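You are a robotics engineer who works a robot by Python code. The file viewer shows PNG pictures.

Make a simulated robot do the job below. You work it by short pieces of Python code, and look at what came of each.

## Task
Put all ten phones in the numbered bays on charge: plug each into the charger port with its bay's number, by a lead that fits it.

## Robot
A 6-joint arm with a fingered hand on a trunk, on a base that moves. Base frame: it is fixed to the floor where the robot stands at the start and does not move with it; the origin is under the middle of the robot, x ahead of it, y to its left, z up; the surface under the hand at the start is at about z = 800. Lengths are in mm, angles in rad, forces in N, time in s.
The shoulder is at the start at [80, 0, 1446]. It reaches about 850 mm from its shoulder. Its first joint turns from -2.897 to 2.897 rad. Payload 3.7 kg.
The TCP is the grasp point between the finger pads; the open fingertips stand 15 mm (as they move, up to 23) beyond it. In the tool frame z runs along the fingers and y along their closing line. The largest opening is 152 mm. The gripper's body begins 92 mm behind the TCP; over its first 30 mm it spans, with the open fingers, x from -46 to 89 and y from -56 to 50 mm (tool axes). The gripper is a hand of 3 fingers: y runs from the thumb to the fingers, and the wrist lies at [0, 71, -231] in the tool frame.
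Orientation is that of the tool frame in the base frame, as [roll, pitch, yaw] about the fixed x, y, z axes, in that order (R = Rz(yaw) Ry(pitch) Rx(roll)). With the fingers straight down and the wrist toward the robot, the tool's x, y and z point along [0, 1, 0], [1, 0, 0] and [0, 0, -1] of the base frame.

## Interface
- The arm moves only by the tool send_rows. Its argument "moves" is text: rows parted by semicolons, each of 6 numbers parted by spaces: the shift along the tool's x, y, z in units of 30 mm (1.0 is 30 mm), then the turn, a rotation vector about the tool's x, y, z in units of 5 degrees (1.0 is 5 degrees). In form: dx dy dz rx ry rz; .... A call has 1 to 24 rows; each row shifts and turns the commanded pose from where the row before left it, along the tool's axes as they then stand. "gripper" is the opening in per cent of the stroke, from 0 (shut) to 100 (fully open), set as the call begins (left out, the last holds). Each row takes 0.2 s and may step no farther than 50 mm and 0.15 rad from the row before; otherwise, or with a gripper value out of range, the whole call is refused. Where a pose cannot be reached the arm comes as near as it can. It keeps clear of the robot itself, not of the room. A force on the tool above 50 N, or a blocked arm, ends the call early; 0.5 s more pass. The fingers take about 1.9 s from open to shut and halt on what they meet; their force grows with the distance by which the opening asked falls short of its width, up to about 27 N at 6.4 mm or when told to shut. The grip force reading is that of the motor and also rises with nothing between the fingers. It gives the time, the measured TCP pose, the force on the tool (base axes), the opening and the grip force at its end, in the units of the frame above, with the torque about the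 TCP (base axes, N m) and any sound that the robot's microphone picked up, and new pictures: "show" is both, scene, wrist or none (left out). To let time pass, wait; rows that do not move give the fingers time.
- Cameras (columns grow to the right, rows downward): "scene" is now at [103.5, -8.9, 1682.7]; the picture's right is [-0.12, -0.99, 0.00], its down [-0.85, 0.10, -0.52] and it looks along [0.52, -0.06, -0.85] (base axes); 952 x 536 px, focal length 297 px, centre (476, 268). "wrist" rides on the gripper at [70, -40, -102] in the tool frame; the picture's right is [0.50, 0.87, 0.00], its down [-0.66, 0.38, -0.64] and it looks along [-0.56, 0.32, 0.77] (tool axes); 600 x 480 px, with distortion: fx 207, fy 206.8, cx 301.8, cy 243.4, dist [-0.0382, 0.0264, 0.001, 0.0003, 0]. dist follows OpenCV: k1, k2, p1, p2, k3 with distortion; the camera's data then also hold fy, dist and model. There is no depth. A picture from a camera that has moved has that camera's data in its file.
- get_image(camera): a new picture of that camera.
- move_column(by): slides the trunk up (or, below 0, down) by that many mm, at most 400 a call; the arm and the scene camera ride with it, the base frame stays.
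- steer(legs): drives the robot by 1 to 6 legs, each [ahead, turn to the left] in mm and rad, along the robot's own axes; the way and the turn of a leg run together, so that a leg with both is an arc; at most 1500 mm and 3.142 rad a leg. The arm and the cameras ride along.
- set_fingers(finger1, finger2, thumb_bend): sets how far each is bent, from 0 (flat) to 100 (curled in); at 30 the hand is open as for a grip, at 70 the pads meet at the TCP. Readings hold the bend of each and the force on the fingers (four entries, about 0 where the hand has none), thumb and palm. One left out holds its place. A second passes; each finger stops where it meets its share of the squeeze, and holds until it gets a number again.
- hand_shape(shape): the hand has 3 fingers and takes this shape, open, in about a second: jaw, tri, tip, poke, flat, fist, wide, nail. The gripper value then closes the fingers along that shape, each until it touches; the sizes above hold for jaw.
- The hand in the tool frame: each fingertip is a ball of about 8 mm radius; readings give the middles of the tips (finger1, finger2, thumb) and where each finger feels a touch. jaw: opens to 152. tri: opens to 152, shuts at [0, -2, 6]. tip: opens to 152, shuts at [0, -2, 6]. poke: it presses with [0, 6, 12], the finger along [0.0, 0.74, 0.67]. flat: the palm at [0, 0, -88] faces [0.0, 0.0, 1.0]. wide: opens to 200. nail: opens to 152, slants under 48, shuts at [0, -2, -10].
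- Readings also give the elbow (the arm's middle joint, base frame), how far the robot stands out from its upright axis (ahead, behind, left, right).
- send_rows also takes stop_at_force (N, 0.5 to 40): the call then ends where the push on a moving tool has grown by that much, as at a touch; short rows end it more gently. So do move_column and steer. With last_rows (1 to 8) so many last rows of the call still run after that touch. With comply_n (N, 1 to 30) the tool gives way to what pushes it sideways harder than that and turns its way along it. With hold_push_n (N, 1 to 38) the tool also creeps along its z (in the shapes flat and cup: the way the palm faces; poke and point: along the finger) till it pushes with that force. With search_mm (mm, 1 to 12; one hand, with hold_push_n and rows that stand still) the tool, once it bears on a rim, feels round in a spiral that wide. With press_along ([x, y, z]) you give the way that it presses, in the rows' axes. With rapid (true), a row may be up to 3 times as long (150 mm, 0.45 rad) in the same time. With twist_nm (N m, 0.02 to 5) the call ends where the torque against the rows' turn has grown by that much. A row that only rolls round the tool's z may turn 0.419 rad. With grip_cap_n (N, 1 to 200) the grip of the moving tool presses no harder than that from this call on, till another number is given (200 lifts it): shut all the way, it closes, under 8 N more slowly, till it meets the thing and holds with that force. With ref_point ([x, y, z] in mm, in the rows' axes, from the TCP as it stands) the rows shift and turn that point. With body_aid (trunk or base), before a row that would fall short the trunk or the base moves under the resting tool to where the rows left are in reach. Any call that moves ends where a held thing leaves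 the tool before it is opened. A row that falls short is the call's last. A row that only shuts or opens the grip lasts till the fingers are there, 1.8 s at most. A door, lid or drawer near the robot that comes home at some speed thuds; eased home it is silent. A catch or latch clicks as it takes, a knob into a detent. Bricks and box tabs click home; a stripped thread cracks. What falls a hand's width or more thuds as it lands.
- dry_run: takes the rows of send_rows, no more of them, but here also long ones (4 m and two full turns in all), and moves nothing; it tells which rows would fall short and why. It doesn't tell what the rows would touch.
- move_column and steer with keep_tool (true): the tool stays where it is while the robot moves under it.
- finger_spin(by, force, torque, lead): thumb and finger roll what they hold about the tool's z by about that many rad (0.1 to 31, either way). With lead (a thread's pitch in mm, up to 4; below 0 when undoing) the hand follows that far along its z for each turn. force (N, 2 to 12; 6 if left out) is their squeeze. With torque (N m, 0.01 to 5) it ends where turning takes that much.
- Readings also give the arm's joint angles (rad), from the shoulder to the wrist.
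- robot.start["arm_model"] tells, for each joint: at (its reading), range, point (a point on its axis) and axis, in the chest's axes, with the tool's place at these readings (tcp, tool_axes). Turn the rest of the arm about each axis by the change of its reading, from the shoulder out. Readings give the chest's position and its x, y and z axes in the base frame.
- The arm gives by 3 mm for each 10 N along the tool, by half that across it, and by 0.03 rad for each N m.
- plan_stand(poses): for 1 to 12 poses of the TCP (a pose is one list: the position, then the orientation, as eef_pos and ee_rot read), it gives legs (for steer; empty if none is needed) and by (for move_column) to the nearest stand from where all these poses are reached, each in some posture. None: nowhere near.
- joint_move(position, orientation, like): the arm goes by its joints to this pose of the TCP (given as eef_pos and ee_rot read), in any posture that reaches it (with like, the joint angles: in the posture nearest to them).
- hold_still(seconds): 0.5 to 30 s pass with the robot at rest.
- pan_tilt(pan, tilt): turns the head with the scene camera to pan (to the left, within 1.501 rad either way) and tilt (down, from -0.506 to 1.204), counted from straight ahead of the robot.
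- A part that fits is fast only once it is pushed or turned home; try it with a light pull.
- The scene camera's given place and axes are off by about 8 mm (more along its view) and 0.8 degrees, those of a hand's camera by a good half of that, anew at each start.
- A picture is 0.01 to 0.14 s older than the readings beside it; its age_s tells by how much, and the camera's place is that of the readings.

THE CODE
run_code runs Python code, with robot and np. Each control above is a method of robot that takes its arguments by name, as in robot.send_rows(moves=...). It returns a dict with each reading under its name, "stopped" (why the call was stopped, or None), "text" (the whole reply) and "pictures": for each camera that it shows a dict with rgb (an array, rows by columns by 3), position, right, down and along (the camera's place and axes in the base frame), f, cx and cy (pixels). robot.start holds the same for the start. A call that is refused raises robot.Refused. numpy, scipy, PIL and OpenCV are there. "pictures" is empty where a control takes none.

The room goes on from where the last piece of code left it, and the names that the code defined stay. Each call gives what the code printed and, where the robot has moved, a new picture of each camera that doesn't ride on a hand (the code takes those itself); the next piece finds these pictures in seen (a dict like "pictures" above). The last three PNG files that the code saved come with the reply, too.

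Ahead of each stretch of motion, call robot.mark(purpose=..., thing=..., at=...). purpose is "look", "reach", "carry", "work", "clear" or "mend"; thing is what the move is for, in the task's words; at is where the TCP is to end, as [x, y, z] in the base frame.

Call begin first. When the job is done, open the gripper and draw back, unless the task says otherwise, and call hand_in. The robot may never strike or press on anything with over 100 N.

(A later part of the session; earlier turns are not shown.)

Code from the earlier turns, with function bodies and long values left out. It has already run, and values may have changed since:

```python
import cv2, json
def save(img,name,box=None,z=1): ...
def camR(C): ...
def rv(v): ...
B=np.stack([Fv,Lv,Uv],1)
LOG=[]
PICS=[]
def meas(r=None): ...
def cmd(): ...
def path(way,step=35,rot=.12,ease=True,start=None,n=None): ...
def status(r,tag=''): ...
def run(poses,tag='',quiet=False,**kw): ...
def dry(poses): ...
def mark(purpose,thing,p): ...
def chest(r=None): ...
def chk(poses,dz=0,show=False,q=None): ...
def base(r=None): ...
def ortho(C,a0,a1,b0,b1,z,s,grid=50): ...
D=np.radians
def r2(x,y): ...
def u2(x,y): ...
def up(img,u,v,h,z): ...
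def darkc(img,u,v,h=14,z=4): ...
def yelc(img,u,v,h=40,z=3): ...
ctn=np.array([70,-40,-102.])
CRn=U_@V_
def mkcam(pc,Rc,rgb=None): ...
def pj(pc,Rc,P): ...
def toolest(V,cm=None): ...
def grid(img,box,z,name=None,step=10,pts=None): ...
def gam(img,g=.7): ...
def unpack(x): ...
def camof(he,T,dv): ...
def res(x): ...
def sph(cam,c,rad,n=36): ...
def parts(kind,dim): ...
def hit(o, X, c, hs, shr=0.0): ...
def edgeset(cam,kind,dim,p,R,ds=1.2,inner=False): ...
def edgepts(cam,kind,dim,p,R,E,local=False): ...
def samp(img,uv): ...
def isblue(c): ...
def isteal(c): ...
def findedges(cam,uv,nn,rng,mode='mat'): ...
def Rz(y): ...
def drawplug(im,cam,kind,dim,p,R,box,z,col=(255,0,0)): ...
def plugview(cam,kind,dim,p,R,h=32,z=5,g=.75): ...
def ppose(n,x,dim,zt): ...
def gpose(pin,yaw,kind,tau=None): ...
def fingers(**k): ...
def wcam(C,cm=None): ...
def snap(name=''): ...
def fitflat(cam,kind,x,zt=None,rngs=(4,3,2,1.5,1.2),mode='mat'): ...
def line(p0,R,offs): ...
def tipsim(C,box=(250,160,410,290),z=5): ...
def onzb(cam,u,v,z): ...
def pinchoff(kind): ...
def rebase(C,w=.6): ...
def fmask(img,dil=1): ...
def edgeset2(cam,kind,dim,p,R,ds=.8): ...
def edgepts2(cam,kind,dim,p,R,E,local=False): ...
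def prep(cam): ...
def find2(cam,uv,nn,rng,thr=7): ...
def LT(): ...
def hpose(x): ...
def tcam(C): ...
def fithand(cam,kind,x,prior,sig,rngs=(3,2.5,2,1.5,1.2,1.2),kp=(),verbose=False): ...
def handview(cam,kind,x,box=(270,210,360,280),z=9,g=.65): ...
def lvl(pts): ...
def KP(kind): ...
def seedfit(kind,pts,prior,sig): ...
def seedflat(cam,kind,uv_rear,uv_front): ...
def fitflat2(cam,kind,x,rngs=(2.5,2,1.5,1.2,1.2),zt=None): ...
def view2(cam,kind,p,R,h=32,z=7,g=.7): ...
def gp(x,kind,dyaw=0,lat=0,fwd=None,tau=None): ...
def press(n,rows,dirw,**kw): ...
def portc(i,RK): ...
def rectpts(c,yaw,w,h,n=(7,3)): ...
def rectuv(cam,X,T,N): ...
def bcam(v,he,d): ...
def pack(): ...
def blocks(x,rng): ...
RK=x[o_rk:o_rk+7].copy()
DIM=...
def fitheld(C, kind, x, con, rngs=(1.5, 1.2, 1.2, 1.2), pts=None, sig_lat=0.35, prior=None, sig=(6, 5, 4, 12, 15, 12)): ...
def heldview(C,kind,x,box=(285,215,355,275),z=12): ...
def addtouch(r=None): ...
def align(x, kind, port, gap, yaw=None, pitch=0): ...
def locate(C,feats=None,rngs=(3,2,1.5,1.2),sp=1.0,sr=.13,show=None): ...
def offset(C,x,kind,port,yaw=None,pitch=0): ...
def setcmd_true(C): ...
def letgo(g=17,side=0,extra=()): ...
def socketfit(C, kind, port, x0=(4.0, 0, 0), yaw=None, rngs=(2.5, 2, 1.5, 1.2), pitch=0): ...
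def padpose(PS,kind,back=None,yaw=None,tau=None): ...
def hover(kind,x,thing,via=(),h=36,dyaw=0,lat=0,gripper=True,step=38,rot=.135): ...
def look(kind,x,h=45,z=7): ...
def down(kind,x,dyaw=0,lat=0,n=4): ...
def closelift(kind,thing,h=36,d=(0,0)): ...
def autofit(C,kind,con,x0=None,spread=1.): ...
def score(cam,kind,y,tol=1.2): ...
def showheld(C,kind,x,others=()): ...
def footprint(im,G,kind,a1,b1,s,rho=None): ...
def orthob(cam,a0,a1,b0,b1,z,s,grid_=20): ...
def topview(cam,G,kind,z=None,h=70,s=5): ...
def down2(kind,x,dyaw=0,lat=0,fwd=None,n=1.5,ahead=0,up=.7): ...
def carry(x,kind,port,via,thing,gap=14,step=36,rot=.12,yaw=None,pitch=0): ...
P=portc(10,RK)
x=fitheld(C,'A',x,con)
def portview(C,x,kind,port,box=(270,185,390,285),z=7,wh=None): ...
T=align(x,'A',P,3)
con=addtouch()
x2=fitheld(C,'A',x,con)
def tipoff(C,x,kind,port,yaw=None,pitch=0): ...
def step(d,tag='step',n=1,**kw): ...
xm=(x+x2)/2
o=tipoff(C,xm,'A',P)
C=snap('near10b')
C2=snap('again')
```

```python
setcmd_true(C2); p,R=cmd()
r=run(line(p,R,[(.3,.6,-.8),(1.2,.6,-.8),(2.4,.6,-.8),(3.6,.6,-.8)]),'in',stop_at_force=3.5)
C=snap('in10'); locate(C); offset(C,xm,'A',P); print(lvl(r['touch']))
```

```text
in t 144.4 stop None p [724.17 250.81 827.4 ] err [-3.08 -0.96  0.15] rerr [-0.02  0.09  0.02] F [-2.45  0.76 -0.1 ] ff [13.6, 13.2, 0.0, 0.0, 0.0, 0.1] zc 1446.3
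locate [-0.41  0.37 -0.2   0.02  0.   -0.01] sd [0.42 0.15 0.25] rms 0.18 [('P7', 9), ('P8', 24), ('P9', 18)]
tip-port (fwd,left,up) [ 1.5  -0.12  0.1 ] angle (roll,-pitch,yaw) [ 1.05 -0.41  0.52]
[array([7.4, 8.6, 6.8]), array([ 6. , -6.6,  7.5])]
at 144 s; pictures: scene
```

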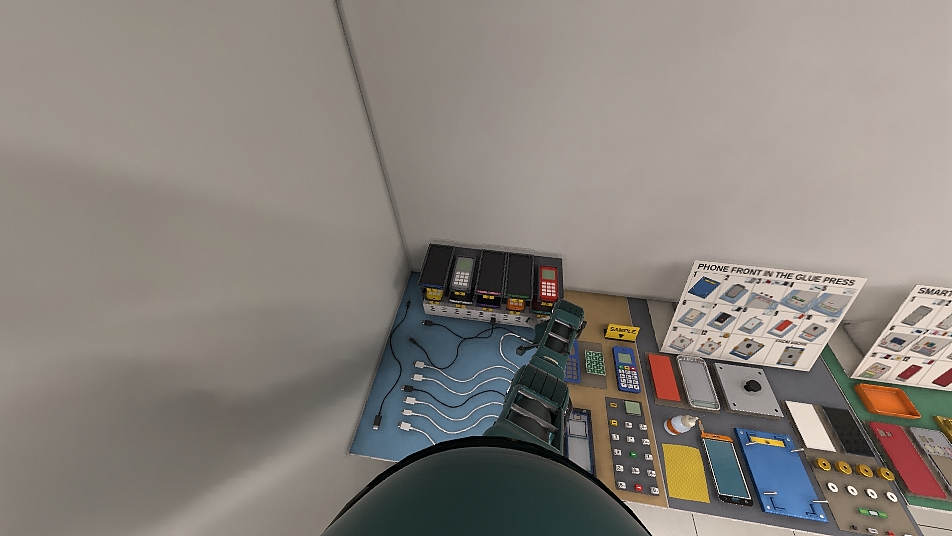

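```python
x3=fitheld(C,'A',x2,con); offset(C,x3,'A',P)
box=(305,222,355,268)
save(np.hstack([portview(C,x3,'A',P,box=box,z=16),grid(cv2.normalize(gam(C['rgb'],.7),None,0,400,cv2.NORM_MINMAX,cv2.CV_32F).clip(0,255).astype(np.uint8),box,16)]),'a.png')
```

```text
held [14.75  0.66  7.95 -3.03 -2.62 -1.79  1.02] rms 0.47 n 79 sd [0.61 0.38 0.37 0.6  0.48 1.  ] contact in plug [-6.9 -0.1 -1.7]
tip-port (fwd,left,up) [ 1.46 -0.76  0.18] angle (roll,-pitch,yaw) [ 1.66 -1.21 -2.32]
at 144 s; pictures: a.png
```

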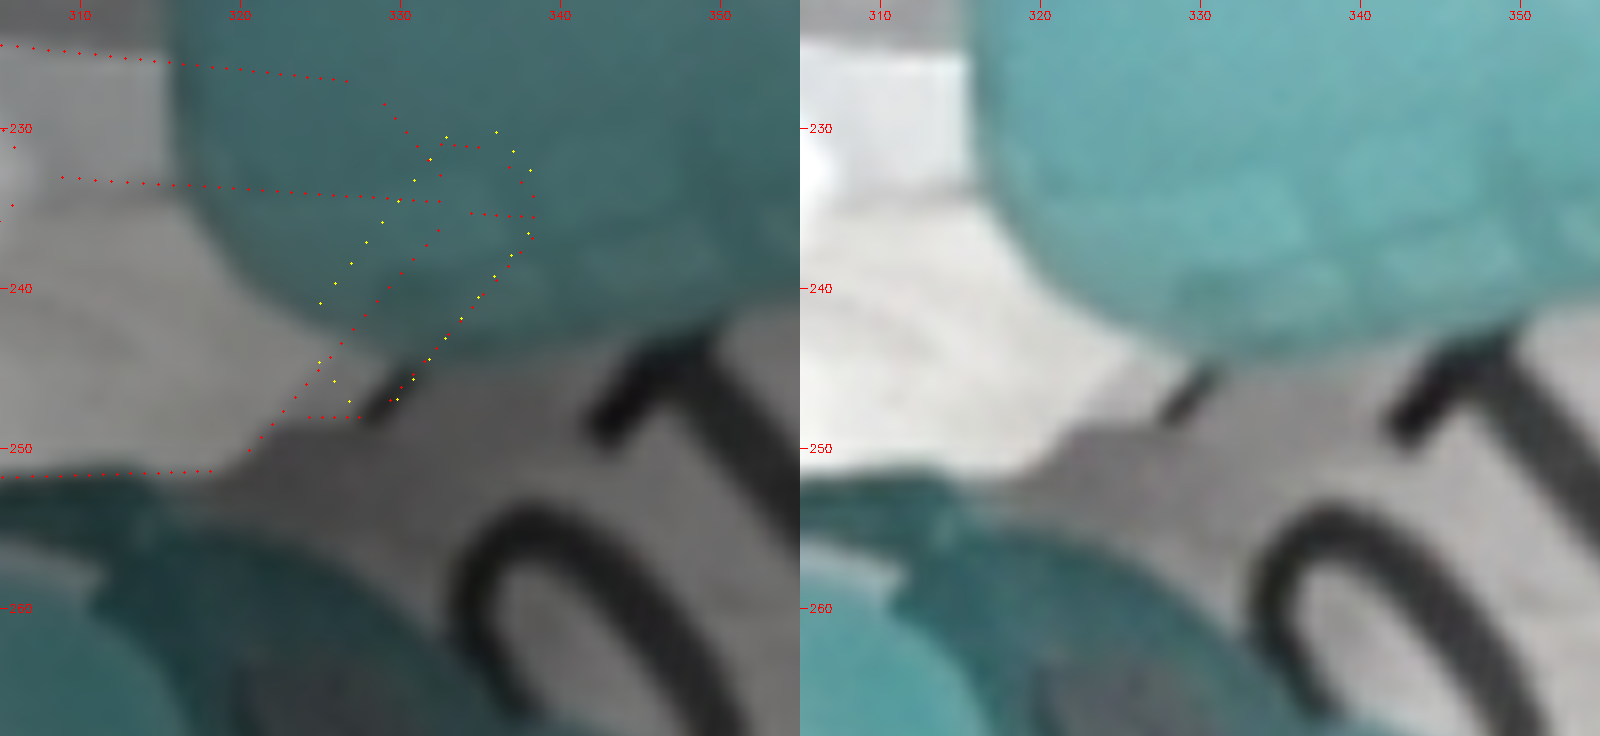

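```python
p,R=cmd()
r=run(line(p,R,[(-2,.7,.2),(-1.5,.8,.2),(-.3,.8,.2),(1,.8,.2)]),'in',stop_at_force=3.5)
C=snap('in10'); locate(C); x3=fitheld(C,'A',x2,con); offset(C,x3,'A',P); print(lvl(r['touch']))
def bright(img): return cv2.normalize(gam(img,.7),None,0,400,cv2.NORM_MINMAX,cv2.CV_32F).clip(0,255).astype(np.uint8)
save(np.hstack([portview(C,x3,'A',P,box=box,z=16),grid(bright(C['rgb']),box,16)]),'a.png')
```

```text
in t 145.6 stop None p [725.12 251.72 825.  ] err [-3.13 -0.85 -2.45] rerr [-0.02 -0.08 -0.05] F [-2.3  -1.51  1.  ] ff [13.4, 14.3, 0.0, 0.0, 0.0, 0.0] zc 1446.3
locate [-0.49  0.25  0.05  0.02  0.   -0.  ] sd [0.44 0.15 0.26] rms 0.21 [('P7', 9), ('P8', 24), ('P9', 17)]
held [14.82  0.84  8.38 -0.91  0.71  0.24  1.01] rms 0.57 n 79 sd [0.56 0.35 0.34 0.7  0.54 1.1 ] contact in plug [-7.1 -0.  -1.7]
tip-port (fwd,left,up) [2.05 0.27 0.45] angle (roll,-pitch,yaw) [ 3.57 -4.66 -0.31]
[array([7.9, 9.3, 6.5]), array([ 6.3, -7.1,  7.2])]
at 146 s; pictures: scene, a.png
```

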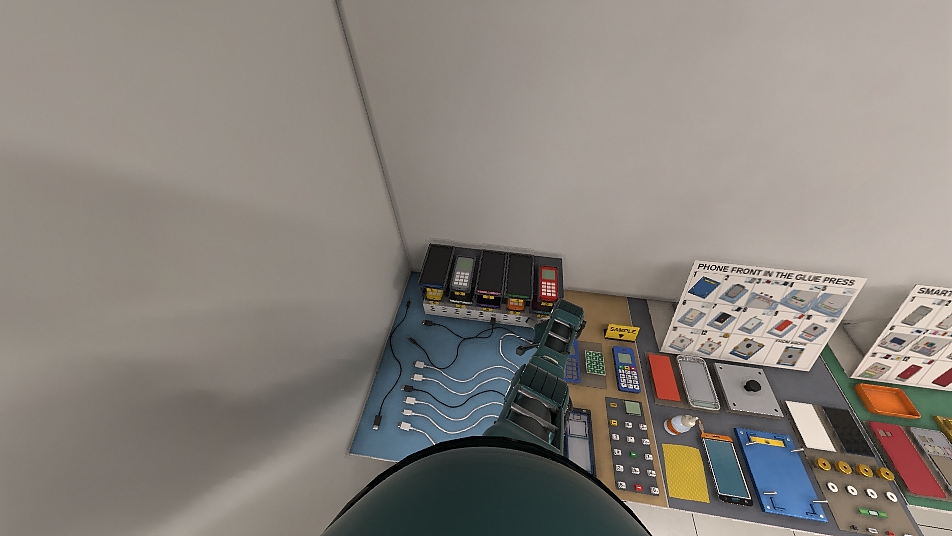

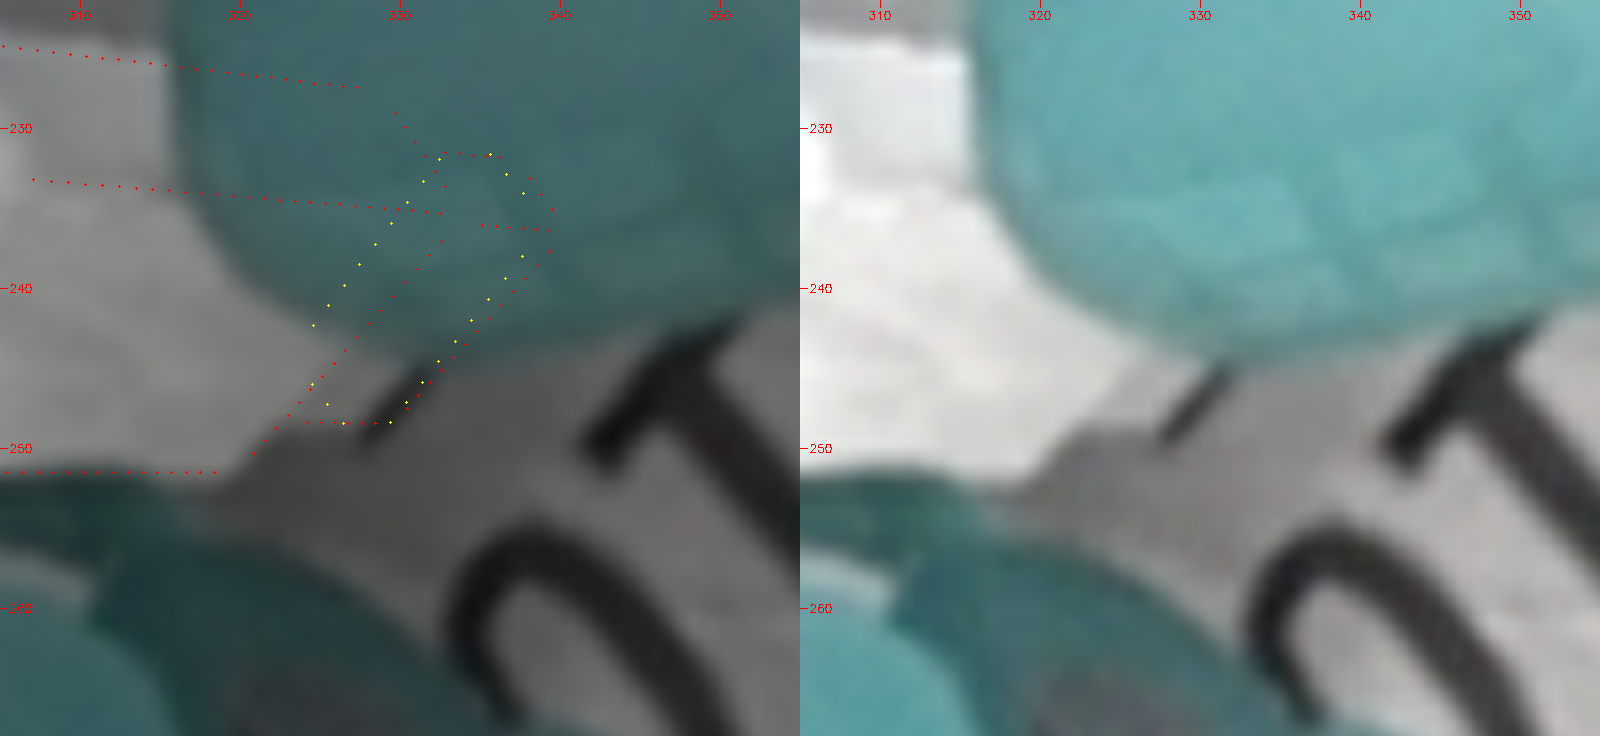

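```python
p,R=cmd()
r=run(line(p,R,[(.3,-.5,1.3),(1.2,-.5,1.3),(2,-.5,1.3),(2,-.5,1.3),(2,-.5,1.3)]),'in',stop_at_force=3.5); print({k:r[k] for k in r if 'mean' in k})
C=snap('in10'); locate(C); x3=fitheld(C,'A',x2,con); offset(C,x3,'A',P); print(lvl(r['touch']))
save(np.hstack([portview(C,x3,'A',P,box=box,z=16),grid(bright(C['rgb']),box,16)]),'a.png')
```

```text
in t 146.8 stop None p [726.36 252.66 827.8 ] err [-3.89  0.59 -0.95] rerr [ 0.04  0.32 -0.08] F [-5.5  -1.56 -0.5 ] ff [14.4, 15.9, 0.0, 0.0, 0.1, 0.0] zc 1446.3
{'mean force': [-4.34, 2.25, -0.18]}
locate [-0.91  0.33 -0.61  0.01  0.   -0.  ] sd [0.42 0.14 0.25] rms 0.34 [('P7', 9), ('P8', 24), ('P9', 19)]
held [14.71  0.64  8.04 -3.48 -2.2  -1.67  1.02] rms 0.62 n 75 sd [0.61 0.38 0.37 0.67 0.51 1.1 ] contact in plug [-6.9 -0.1 -1.7]
tip-port (fwd,left,up) [2.89 0.21 0.19] angle (roll,-pitch,yaw) [ 1.85 -1.42 -2.83]
[array([7.7, 9. , 6.7]), array([ 6.4, -6.9,  7.5])]
at 147 s; pictures: scene, a.png
```

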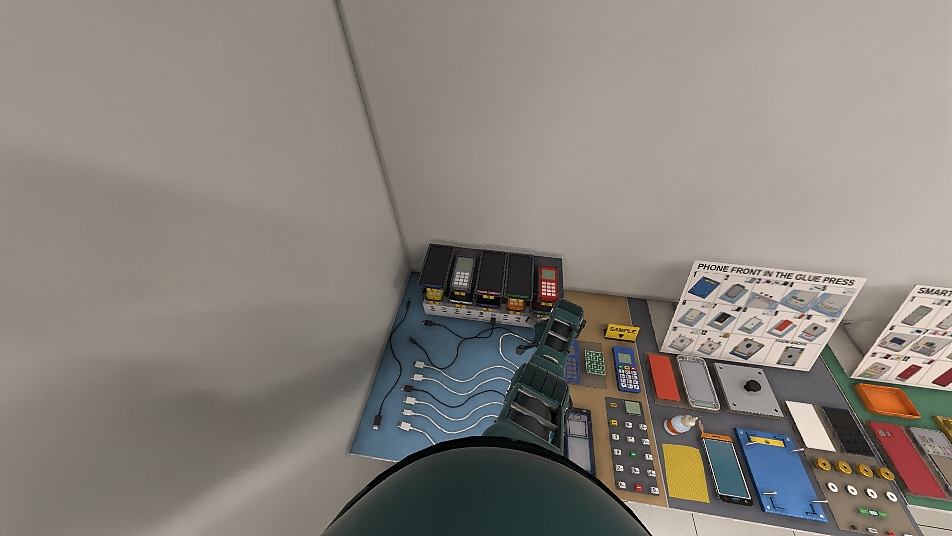

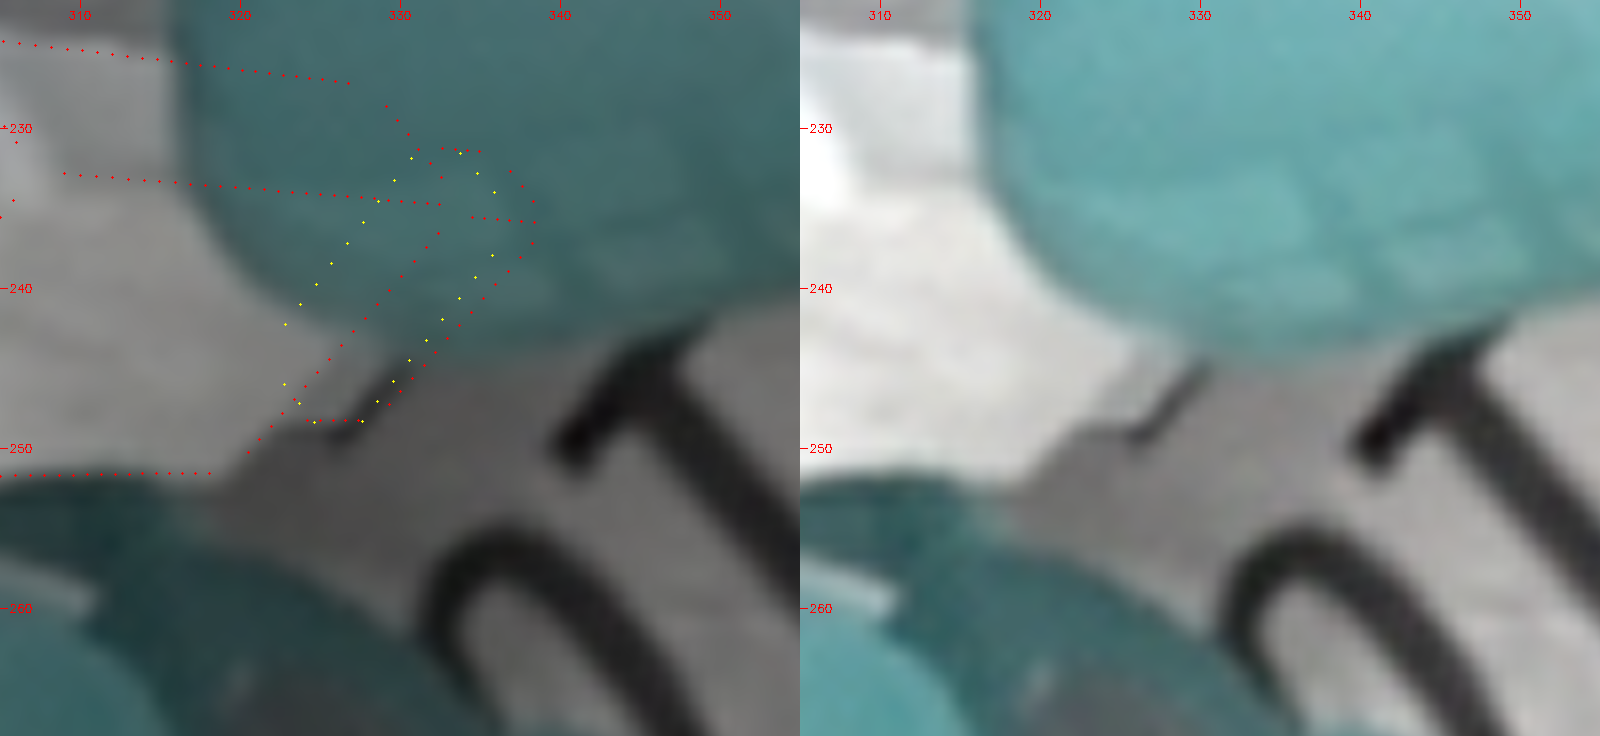

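```python
def mf(r): return (B.T@np.array(r.get('mean force',r['contact_force']))).round(2)
p,R=cmd()
r=run(line(p,R,[(0,-1.5,0),(0,-1.5,0),(0,-1.5,0),(0,-1.5,0)]),'in',stop_at_force=3.5); print(mf(r))
C=snap('in10'); locate(C); x3=fitheld(C,'A',x2,con); offset(C,x3,'A',P); print(lvl(r['touch']))
save(np.hstack([portview(C,x3,'A',P,box=box,z=16),grid(bright(C['rgb']),box,16)]),'a.png')
```

```text
in t 147.8 stop None p [726.44 252.6  827.8 ] err [-3.81  2.03 -0.95] rerr [ 0.1   0.21 -0.03] F [-4.74  0.25 -0.9 ] ff [15.1, 15.4, 0.0, 0.1, 0.0, 0.0] zc 1446.3
[-5.05 -0.2  -0.01]
locate [-1.26  0.76 -1.16  0.    0.    0.  ] sd [0.74 0.15 0.42] rms 0.3 [('P7', 6), ('P8', 24), ('P9', 18)]
held [14.79  0.57  7.95 -4.16 -2.74 -0.92  1.03] rms 0.57 n 72 sd [0.62 0.38 0.38 0.62 0.48 1.09] contact in plug [-7.  -0.1 -1.7]
tip-port (fwd,left,up) [ 3.09  0.   -0.13] angle (roll,-pitch,yaw) [ 2.69 -0.94 -3.44]
[array([8.3, 9. , 6.8]), array([ 7.2, -7.4,  7.2])]
at 148 s; pictures: scene, a.png
```

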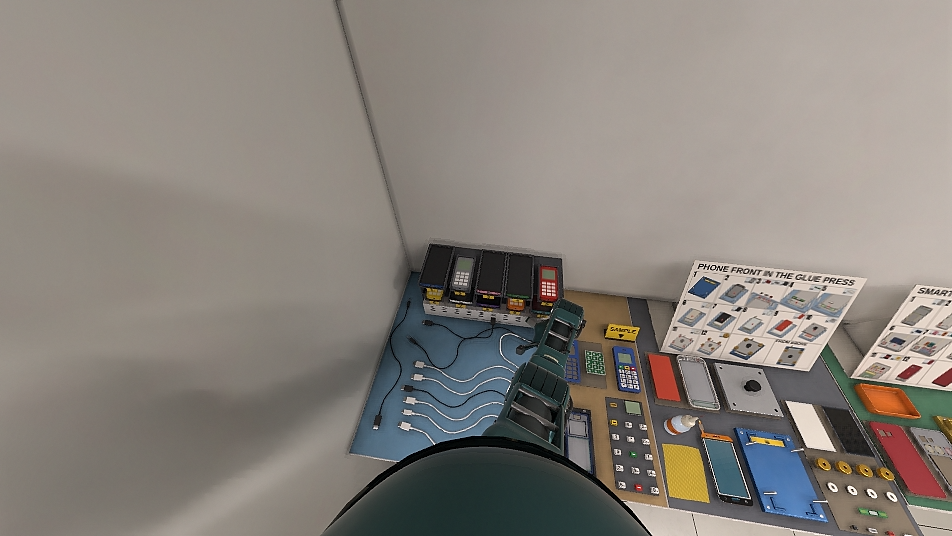

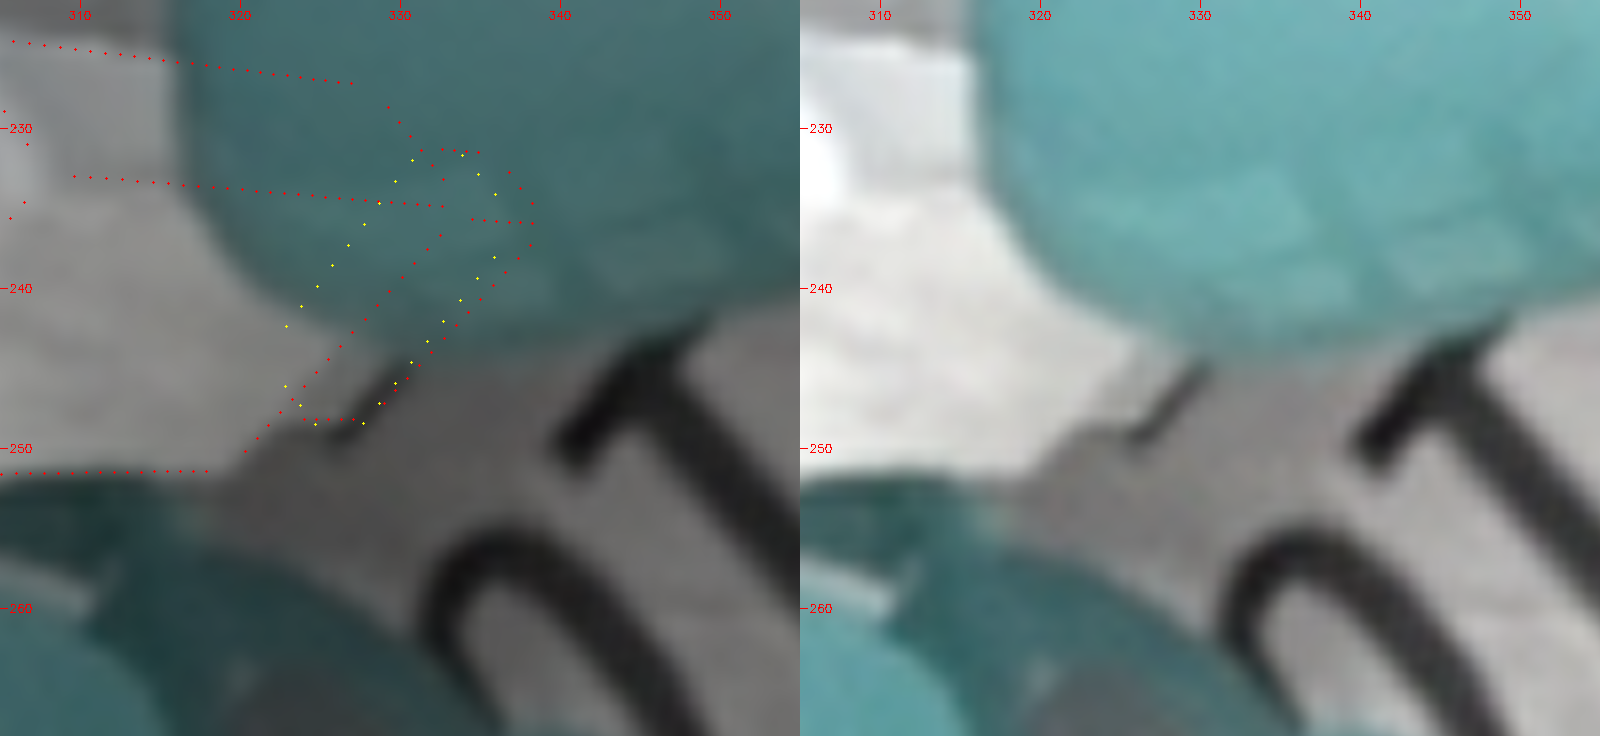

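```python
def turnabout(piv,rvec,d=(0,0,0),T=None):
    p,R=T or cmd(); Q=rv(np.array(rvec,float)); return (piv+Q@(p-piv)+np.array(d,float),Q@R)
p,R=cmd(); piv=p+R@hpose(x3)[0]+np.array([5,0,0])
T=turnabout(piv,[0,0,D(3)],(1.2,0,0))
r=run(path([T],n=3)+[T,T],'in'); print(mf(r))
C=snap('in10'); locate(C); x3=fitheld(C,'A',x3,con); offset(C,x3,'A',P); print(lvl(r['touch']))
save(np.hstack([portview(C,x3,'A',P,box=box,z=16),grid(bright(C['rgb']),box,16)]),'a.png')
```

```text
in t 148.9 stop None p [727.09 250.83 828.3 ] err [-4.39  1.27 -0.45] rerr [0.01 0.44 0.25] F [-5.51  0.72  0.3 ] ff [15.6, 14.3, 0.0, 0.0, 0.0, 0.0] zc 1445.8
[-4.68  1.2  -0.38]
locate [-0.94  0.99 -0.6   0.01  0.    0.  ] sd [0.44 0.16 0.26] rms 0.31 [('P7', 15), ('P8', 24), ('P9', 19)]
held [14.16  0.49  7.71 -5.28 -4.75 -2.99  1.02] rms 0.47 n 80 sd [0.65 0.4  0.4  0.58 0.42 1.01] contact in plug [-6.3 -0.1 -1.7]
tip-port (fwd,left,up) [ 3.27 -0.47 -0.12] angle (roll,-pitch,yaw) [ 0.64  1.36 -1.28]
[array([7.6, 8.5, 6.6]), array([ 7. , -6.8,  6.6])]
at 149 s; pictures: scene, a.png
```

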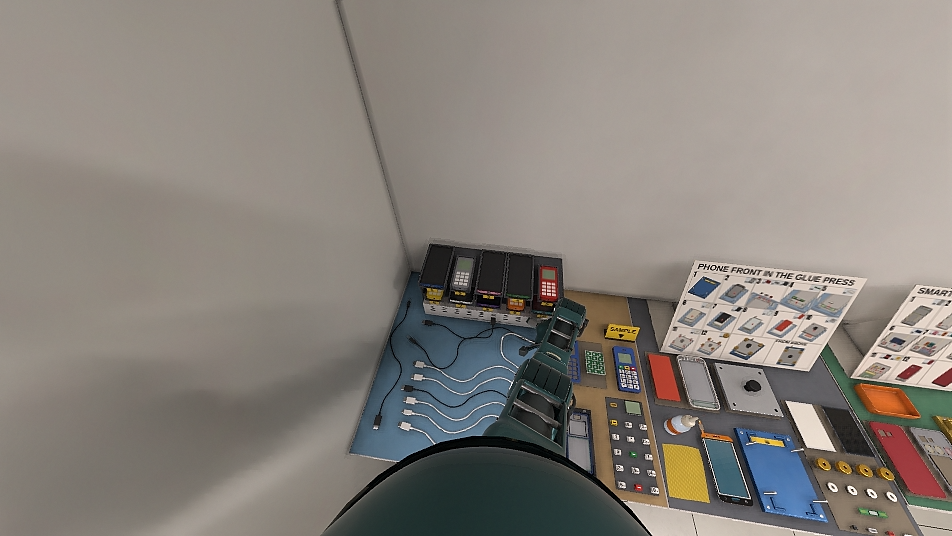

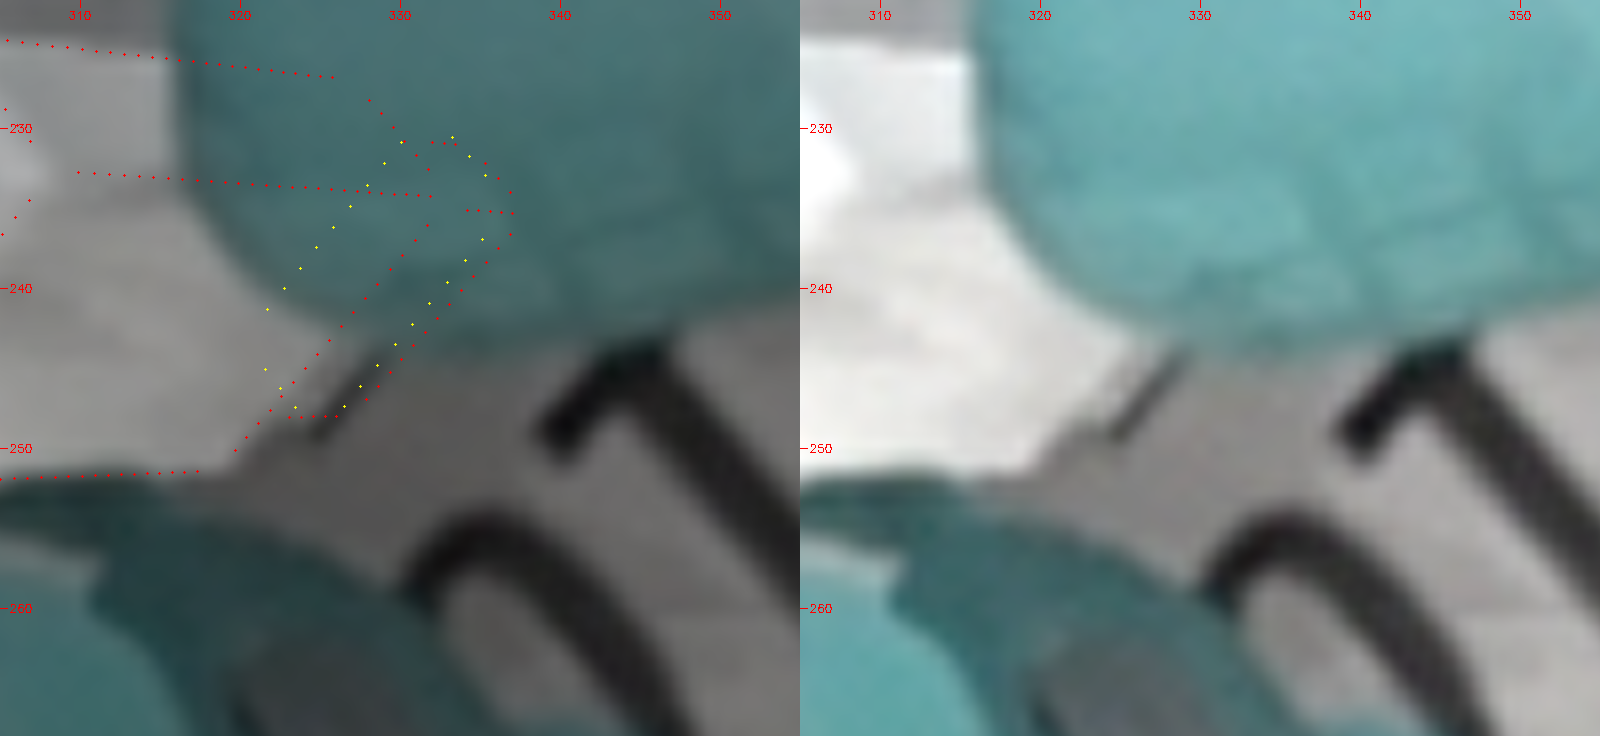

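```python
p,R=cmd(); mark('clear','USB plug in charger port 10',p+[-15,0,29])
r=run(line(p,R,[(-3.2,.6,0)]),'unload')
r=letgo(17)
r=fingers(finger1=61.5,finger2=61.5,thumb_bend=100)
C=snap('hang10'); locate(C); y,PS=socketfit(C,'A',P)
save(np.hstack([view2(C['cam'],'A',*PS,h=40,z=9),cv2.resize(gam(C['rgb'],.8),(900,720),interpolation=cv2.INTER_CUBIC)]),'a.png')
```

```text
unload t 149.4 stop None p [727.11 250.69 828.7 ] err [-1.17  0.53 -0.05] rerr [-0.02  0.09  0.17] F [-2.04  1.45 -0.8 ] ff [14.8, 12.8, 0.0, 0.0, 0.1, 0.1] zc 1445.6
let go t 151.0 stop None p [714.38 250.42 855.8 ] err [-1.9   0.46 -1.95] rerr [-0.03  0.15  0.17] F [-0.69  0.91 -0.3 ] ff [0.0, 0.0, 0.0, 0.0, 0.0, 0.0] zc 1445.6
fingers None [63.0, 63.0, 100.0] [(22.4, 3.1), (22.6, 4.2), (-29.1, -39.4)] [0.0, 0.0, 0.0, 0.0, 0.0, 0.1]
locate [-0.05  1.24 -0.25 -0.04  0.01  0.04] sd [0.34 0.14 0.26] rms 0.45 [('P7', 24), ('P8', 24), ('P9', 24), ('P10', 9)]
in socket: gap,yaw,pitch,dy,dz,roll [ 4.22  6.27  1.05  2.39 -0.26  5.51] rms 1.24 72
at 152 s; pictures: scene, a.png
```

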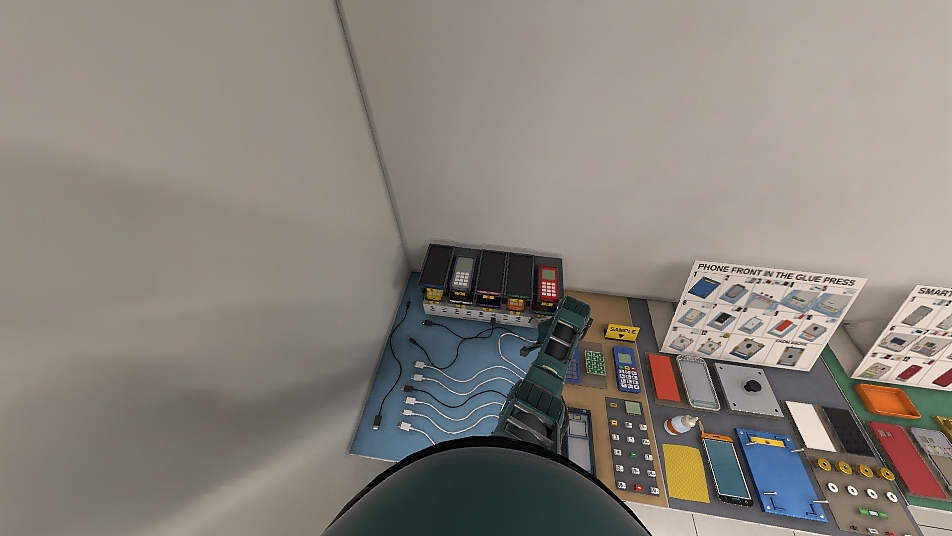

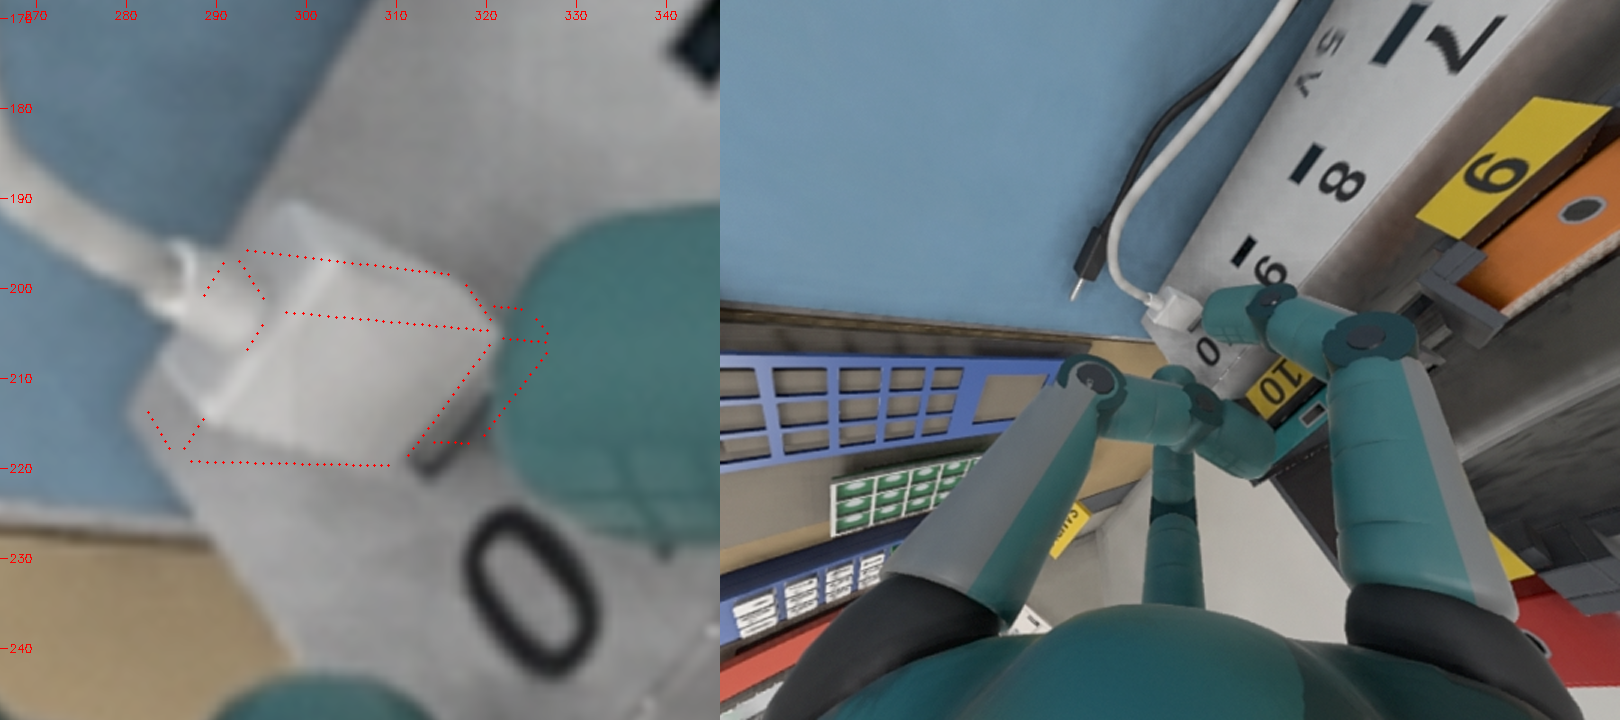

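```python
import io,contextlib
def wscore(cam,kind,p,R,rng=1.0):
    E=edgeset2(cam,kind,DIM[kind],p,R); E=E[E[:,0]==0]; uv,nn=edgepts2(cam,kind,DIM[kind],p,R,E); tg,w=find2(cam,uv,nn,rng,thr=4); e=((uv-tg)*nn).sum(1)
    return float((np.sqrt(w)*np.exp(-.5*(e/.6)**2)).sum())
def sockauto(C,kind,port,gaps=(2,4.5),yaws=(-16,-8,0,8,16),pits=(0,7,14),yaw=None,pitch=0):
    out=[]
    for g in gaps:
        for yw in yaws:
            for pt in pits:
                with contextlib.redirect_stdout(io.StringIO()):
                    try: y,PS=socketfit(C,kind,port,(g,yw,pt),yaw=yaw,pitch=pitch,rngs=(2.5,1.8,1.2))
                    except Exception: continue
                out.append((wscore(C['cam'],kind,*PS),y,PS))
    out.sort(key=lambda t:-t[0]); print([(round(s,1),y.round(1).tolist()) for s,y,_ in out[:3]])
    y,PS=out[0][1:]; save(np.hstack([view2(C['cam'],kind,*PS,h=40,z=9),cv2.resize(gam(C['rgb'],.8),(900,720),interpolation=cv2.INTER_CUBIC)]),'a.png'); return y,PS
y,PS=sockauto(C,'A',P)
```

```text
[(97.8, [5.0, -7.7, 0.5, 0.7, 0.3, 0.8]), (97.7, [4.9, -7.8, 0.5, 0.7, 0.3, 0.8]), (97.6, [5.0, -7.6, 0.7, 0.7, 0.3, 0.6])]
at 152 s; pictures: a.png
```

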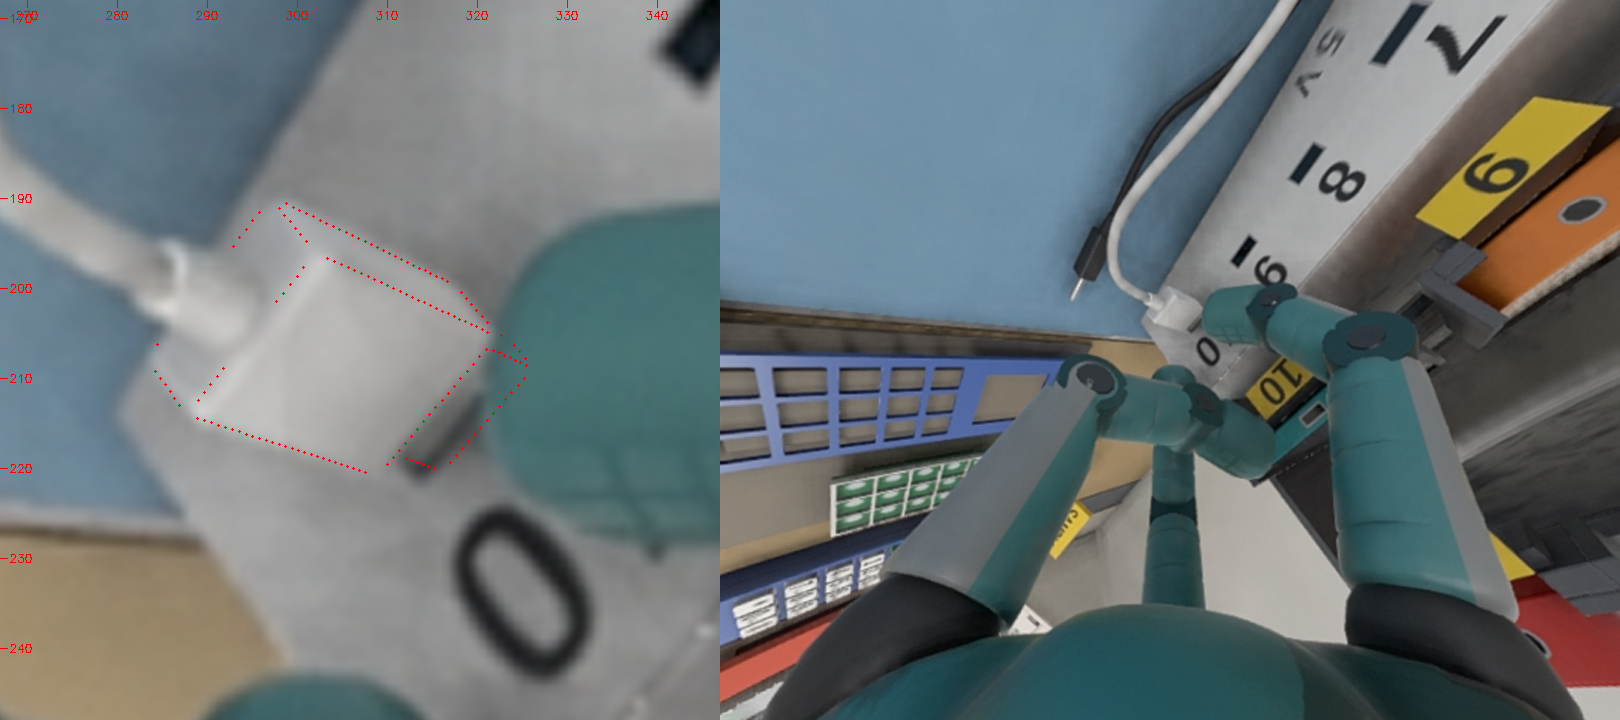

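```python
setcmd_true(C); G=padpose(PS,'A'); print(G[0]); mark('reach','USB plug in charger port 10',G[0])
r=run(path([(G[0]+[0,0,12],G[1]),G],step=10),'to pads',stop_at_force=None) if 0 else run(path([(G[0]+[0,0,12],G[1]),G],step=10),'to pads')
r=fingers(finger1=70,finger2=70); print(lvl(r['touch']),mf(r))
C=snap('pads'); locate(C); y2,PS2=sockauto(C,'A',P,gaps=(5,),yaws=(-8,0),pits=(0,6))
```

```text
[714.71 256.22 838.27]
to pads t 153.4 stop None p [714.26 254.18 838.9 ] err [-0.45 -2.04  0.63] rerr [-0.23 -0.23  0.22] F [-0.8   0.11 -0.1 ] ff [0.1, 0.1, 0.0, 0.0, 0.1, 0.0] zc 1446.3
fingers None [64.0, 65.0, 100.0] [(17.4, 11.3), (15.3, 10.0), (-30.2, -40.0)] [7.4, 7.4, 0.0, 0.0, 0.0, 0.0]
[array([12. ,  8.4, -3.9]), array([11.8, -6.7, -5.1])] [-0.49  0.08  0.19]
locate [ 0.16 -0.65  0.52  0.07 -0.   -0.06] sd [0.47 0.15 0.31] rms 0.51 [('P7', 21), ('P8', 24), ('P9', 24), ('P10', 10)]
[(36.9, [6.3, 0.5, 4.4, 0.2, -0.1, 7.8]), (35.3, [6.9, -8.9, 4.4, 0.0, 0.2, -0.4]), (30.3, [1.0, 1.9, 5.0, 0.3, -0.5, 6.4])]
at 155 s; pictures: scene, a.png
```

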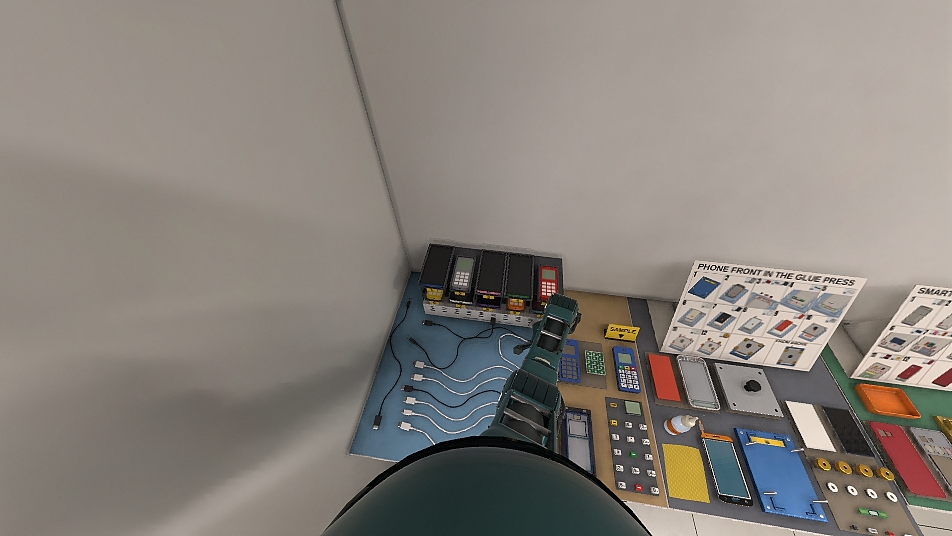

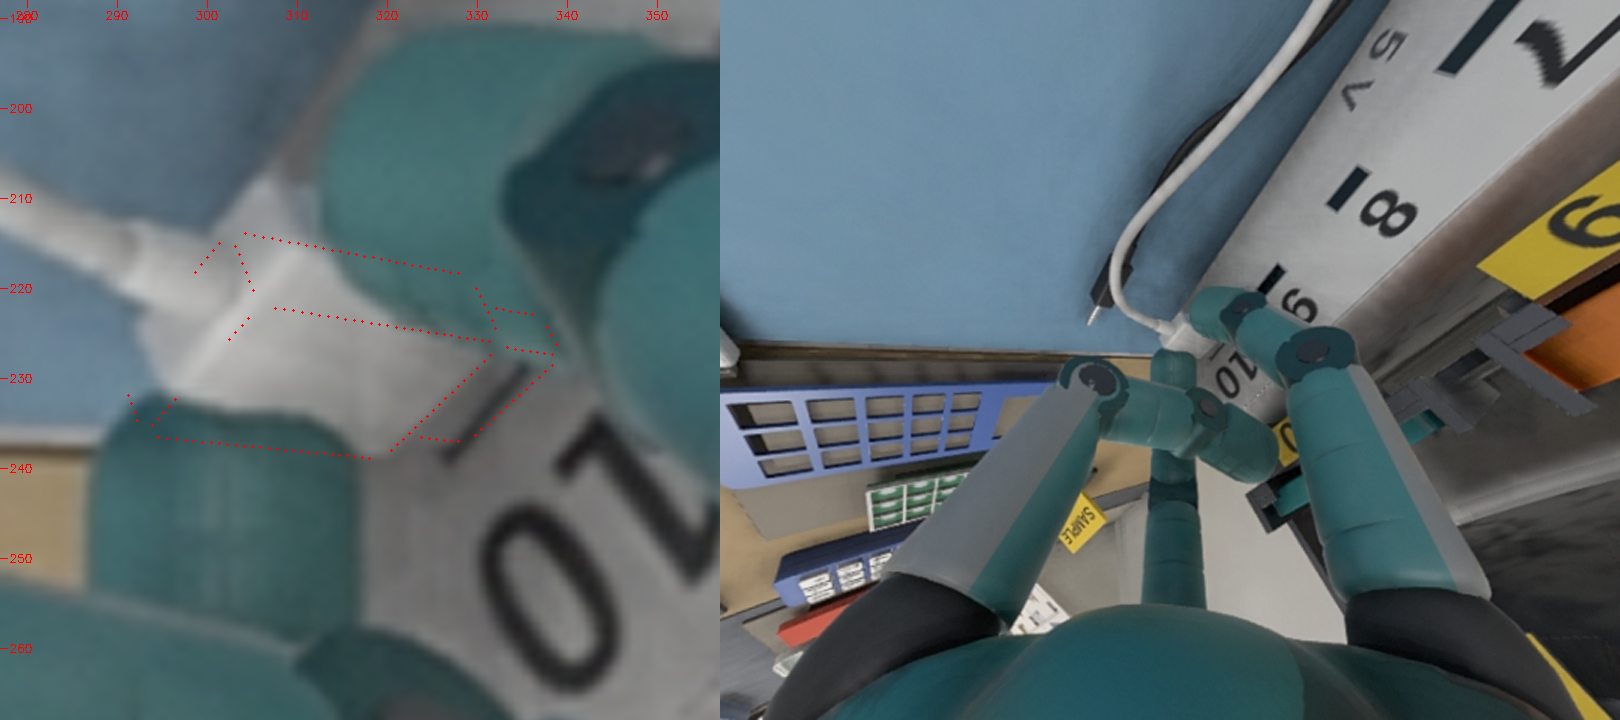

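```python
def gripoff(C,port):
    r=C['r']; t=np.mean(r['touch'][:2],0); Tt=C['T']; return Rz(RK[4]).T@(Tt[0]+Tt[1]@t-port)
o=gripoff(C,P); print(o)
p,R=cmd(); mark('work','push the USB plug home in port 10',p+[6,-o[1],-o[2]])
Rw=Rz(RK[4])
r=run(line(p,R,[Rw@[1,-o[1]*.6,-o[2]*.6]]+[Rw@[d,-o[1],-o[2]] for d in (3,6,9,12,15,17.5,20)]),'push',stop_at_force=17); print(r.get('heard'),mf(r),lvl(r['touch']))
C=snap('pushed'); locate(C); y2,PS2=sockauto(C,'A',P,gaps=(0,3),yaws=(-5,0),pits=(0,))
```

```text
[-20.46   2.66  -0.82]
push t 156.5 stop None p [723.75 252.4  838.9 ] err [-10.93  -0.97  -0.19] rerr [0.   0.46 0.1 ] F [-15.59  -0.71   5.3 ] ff [12.8, 14.8, 0.0, 0.0, 0.0, 0.0] zc 1446.3
None [-15.59  -0.71   5.3 ] [array([12.3, 10.3, -5.5]), array([10.3, -5.2, -3.9])]
locate [-3.31 -0.59  0.05  0.04  0.   -0.02] sd [0.39 0.13 0.28] rms 0.48 [('P7', 9), ('P8', 24), ('P9', 24), ('P10', 8)]
[(39.6, [2.6, 0.3, 2.1, -0.5, 0.2, 4.7]), (33.8, [1.8, -6.0, 3.1, 0.4, -0.2, -3.6]), (32.5, [0.7, -1.6, -4.7, -0.1, 0.0, 0.6])]
at 157 s; pictures: scene, a.png
```

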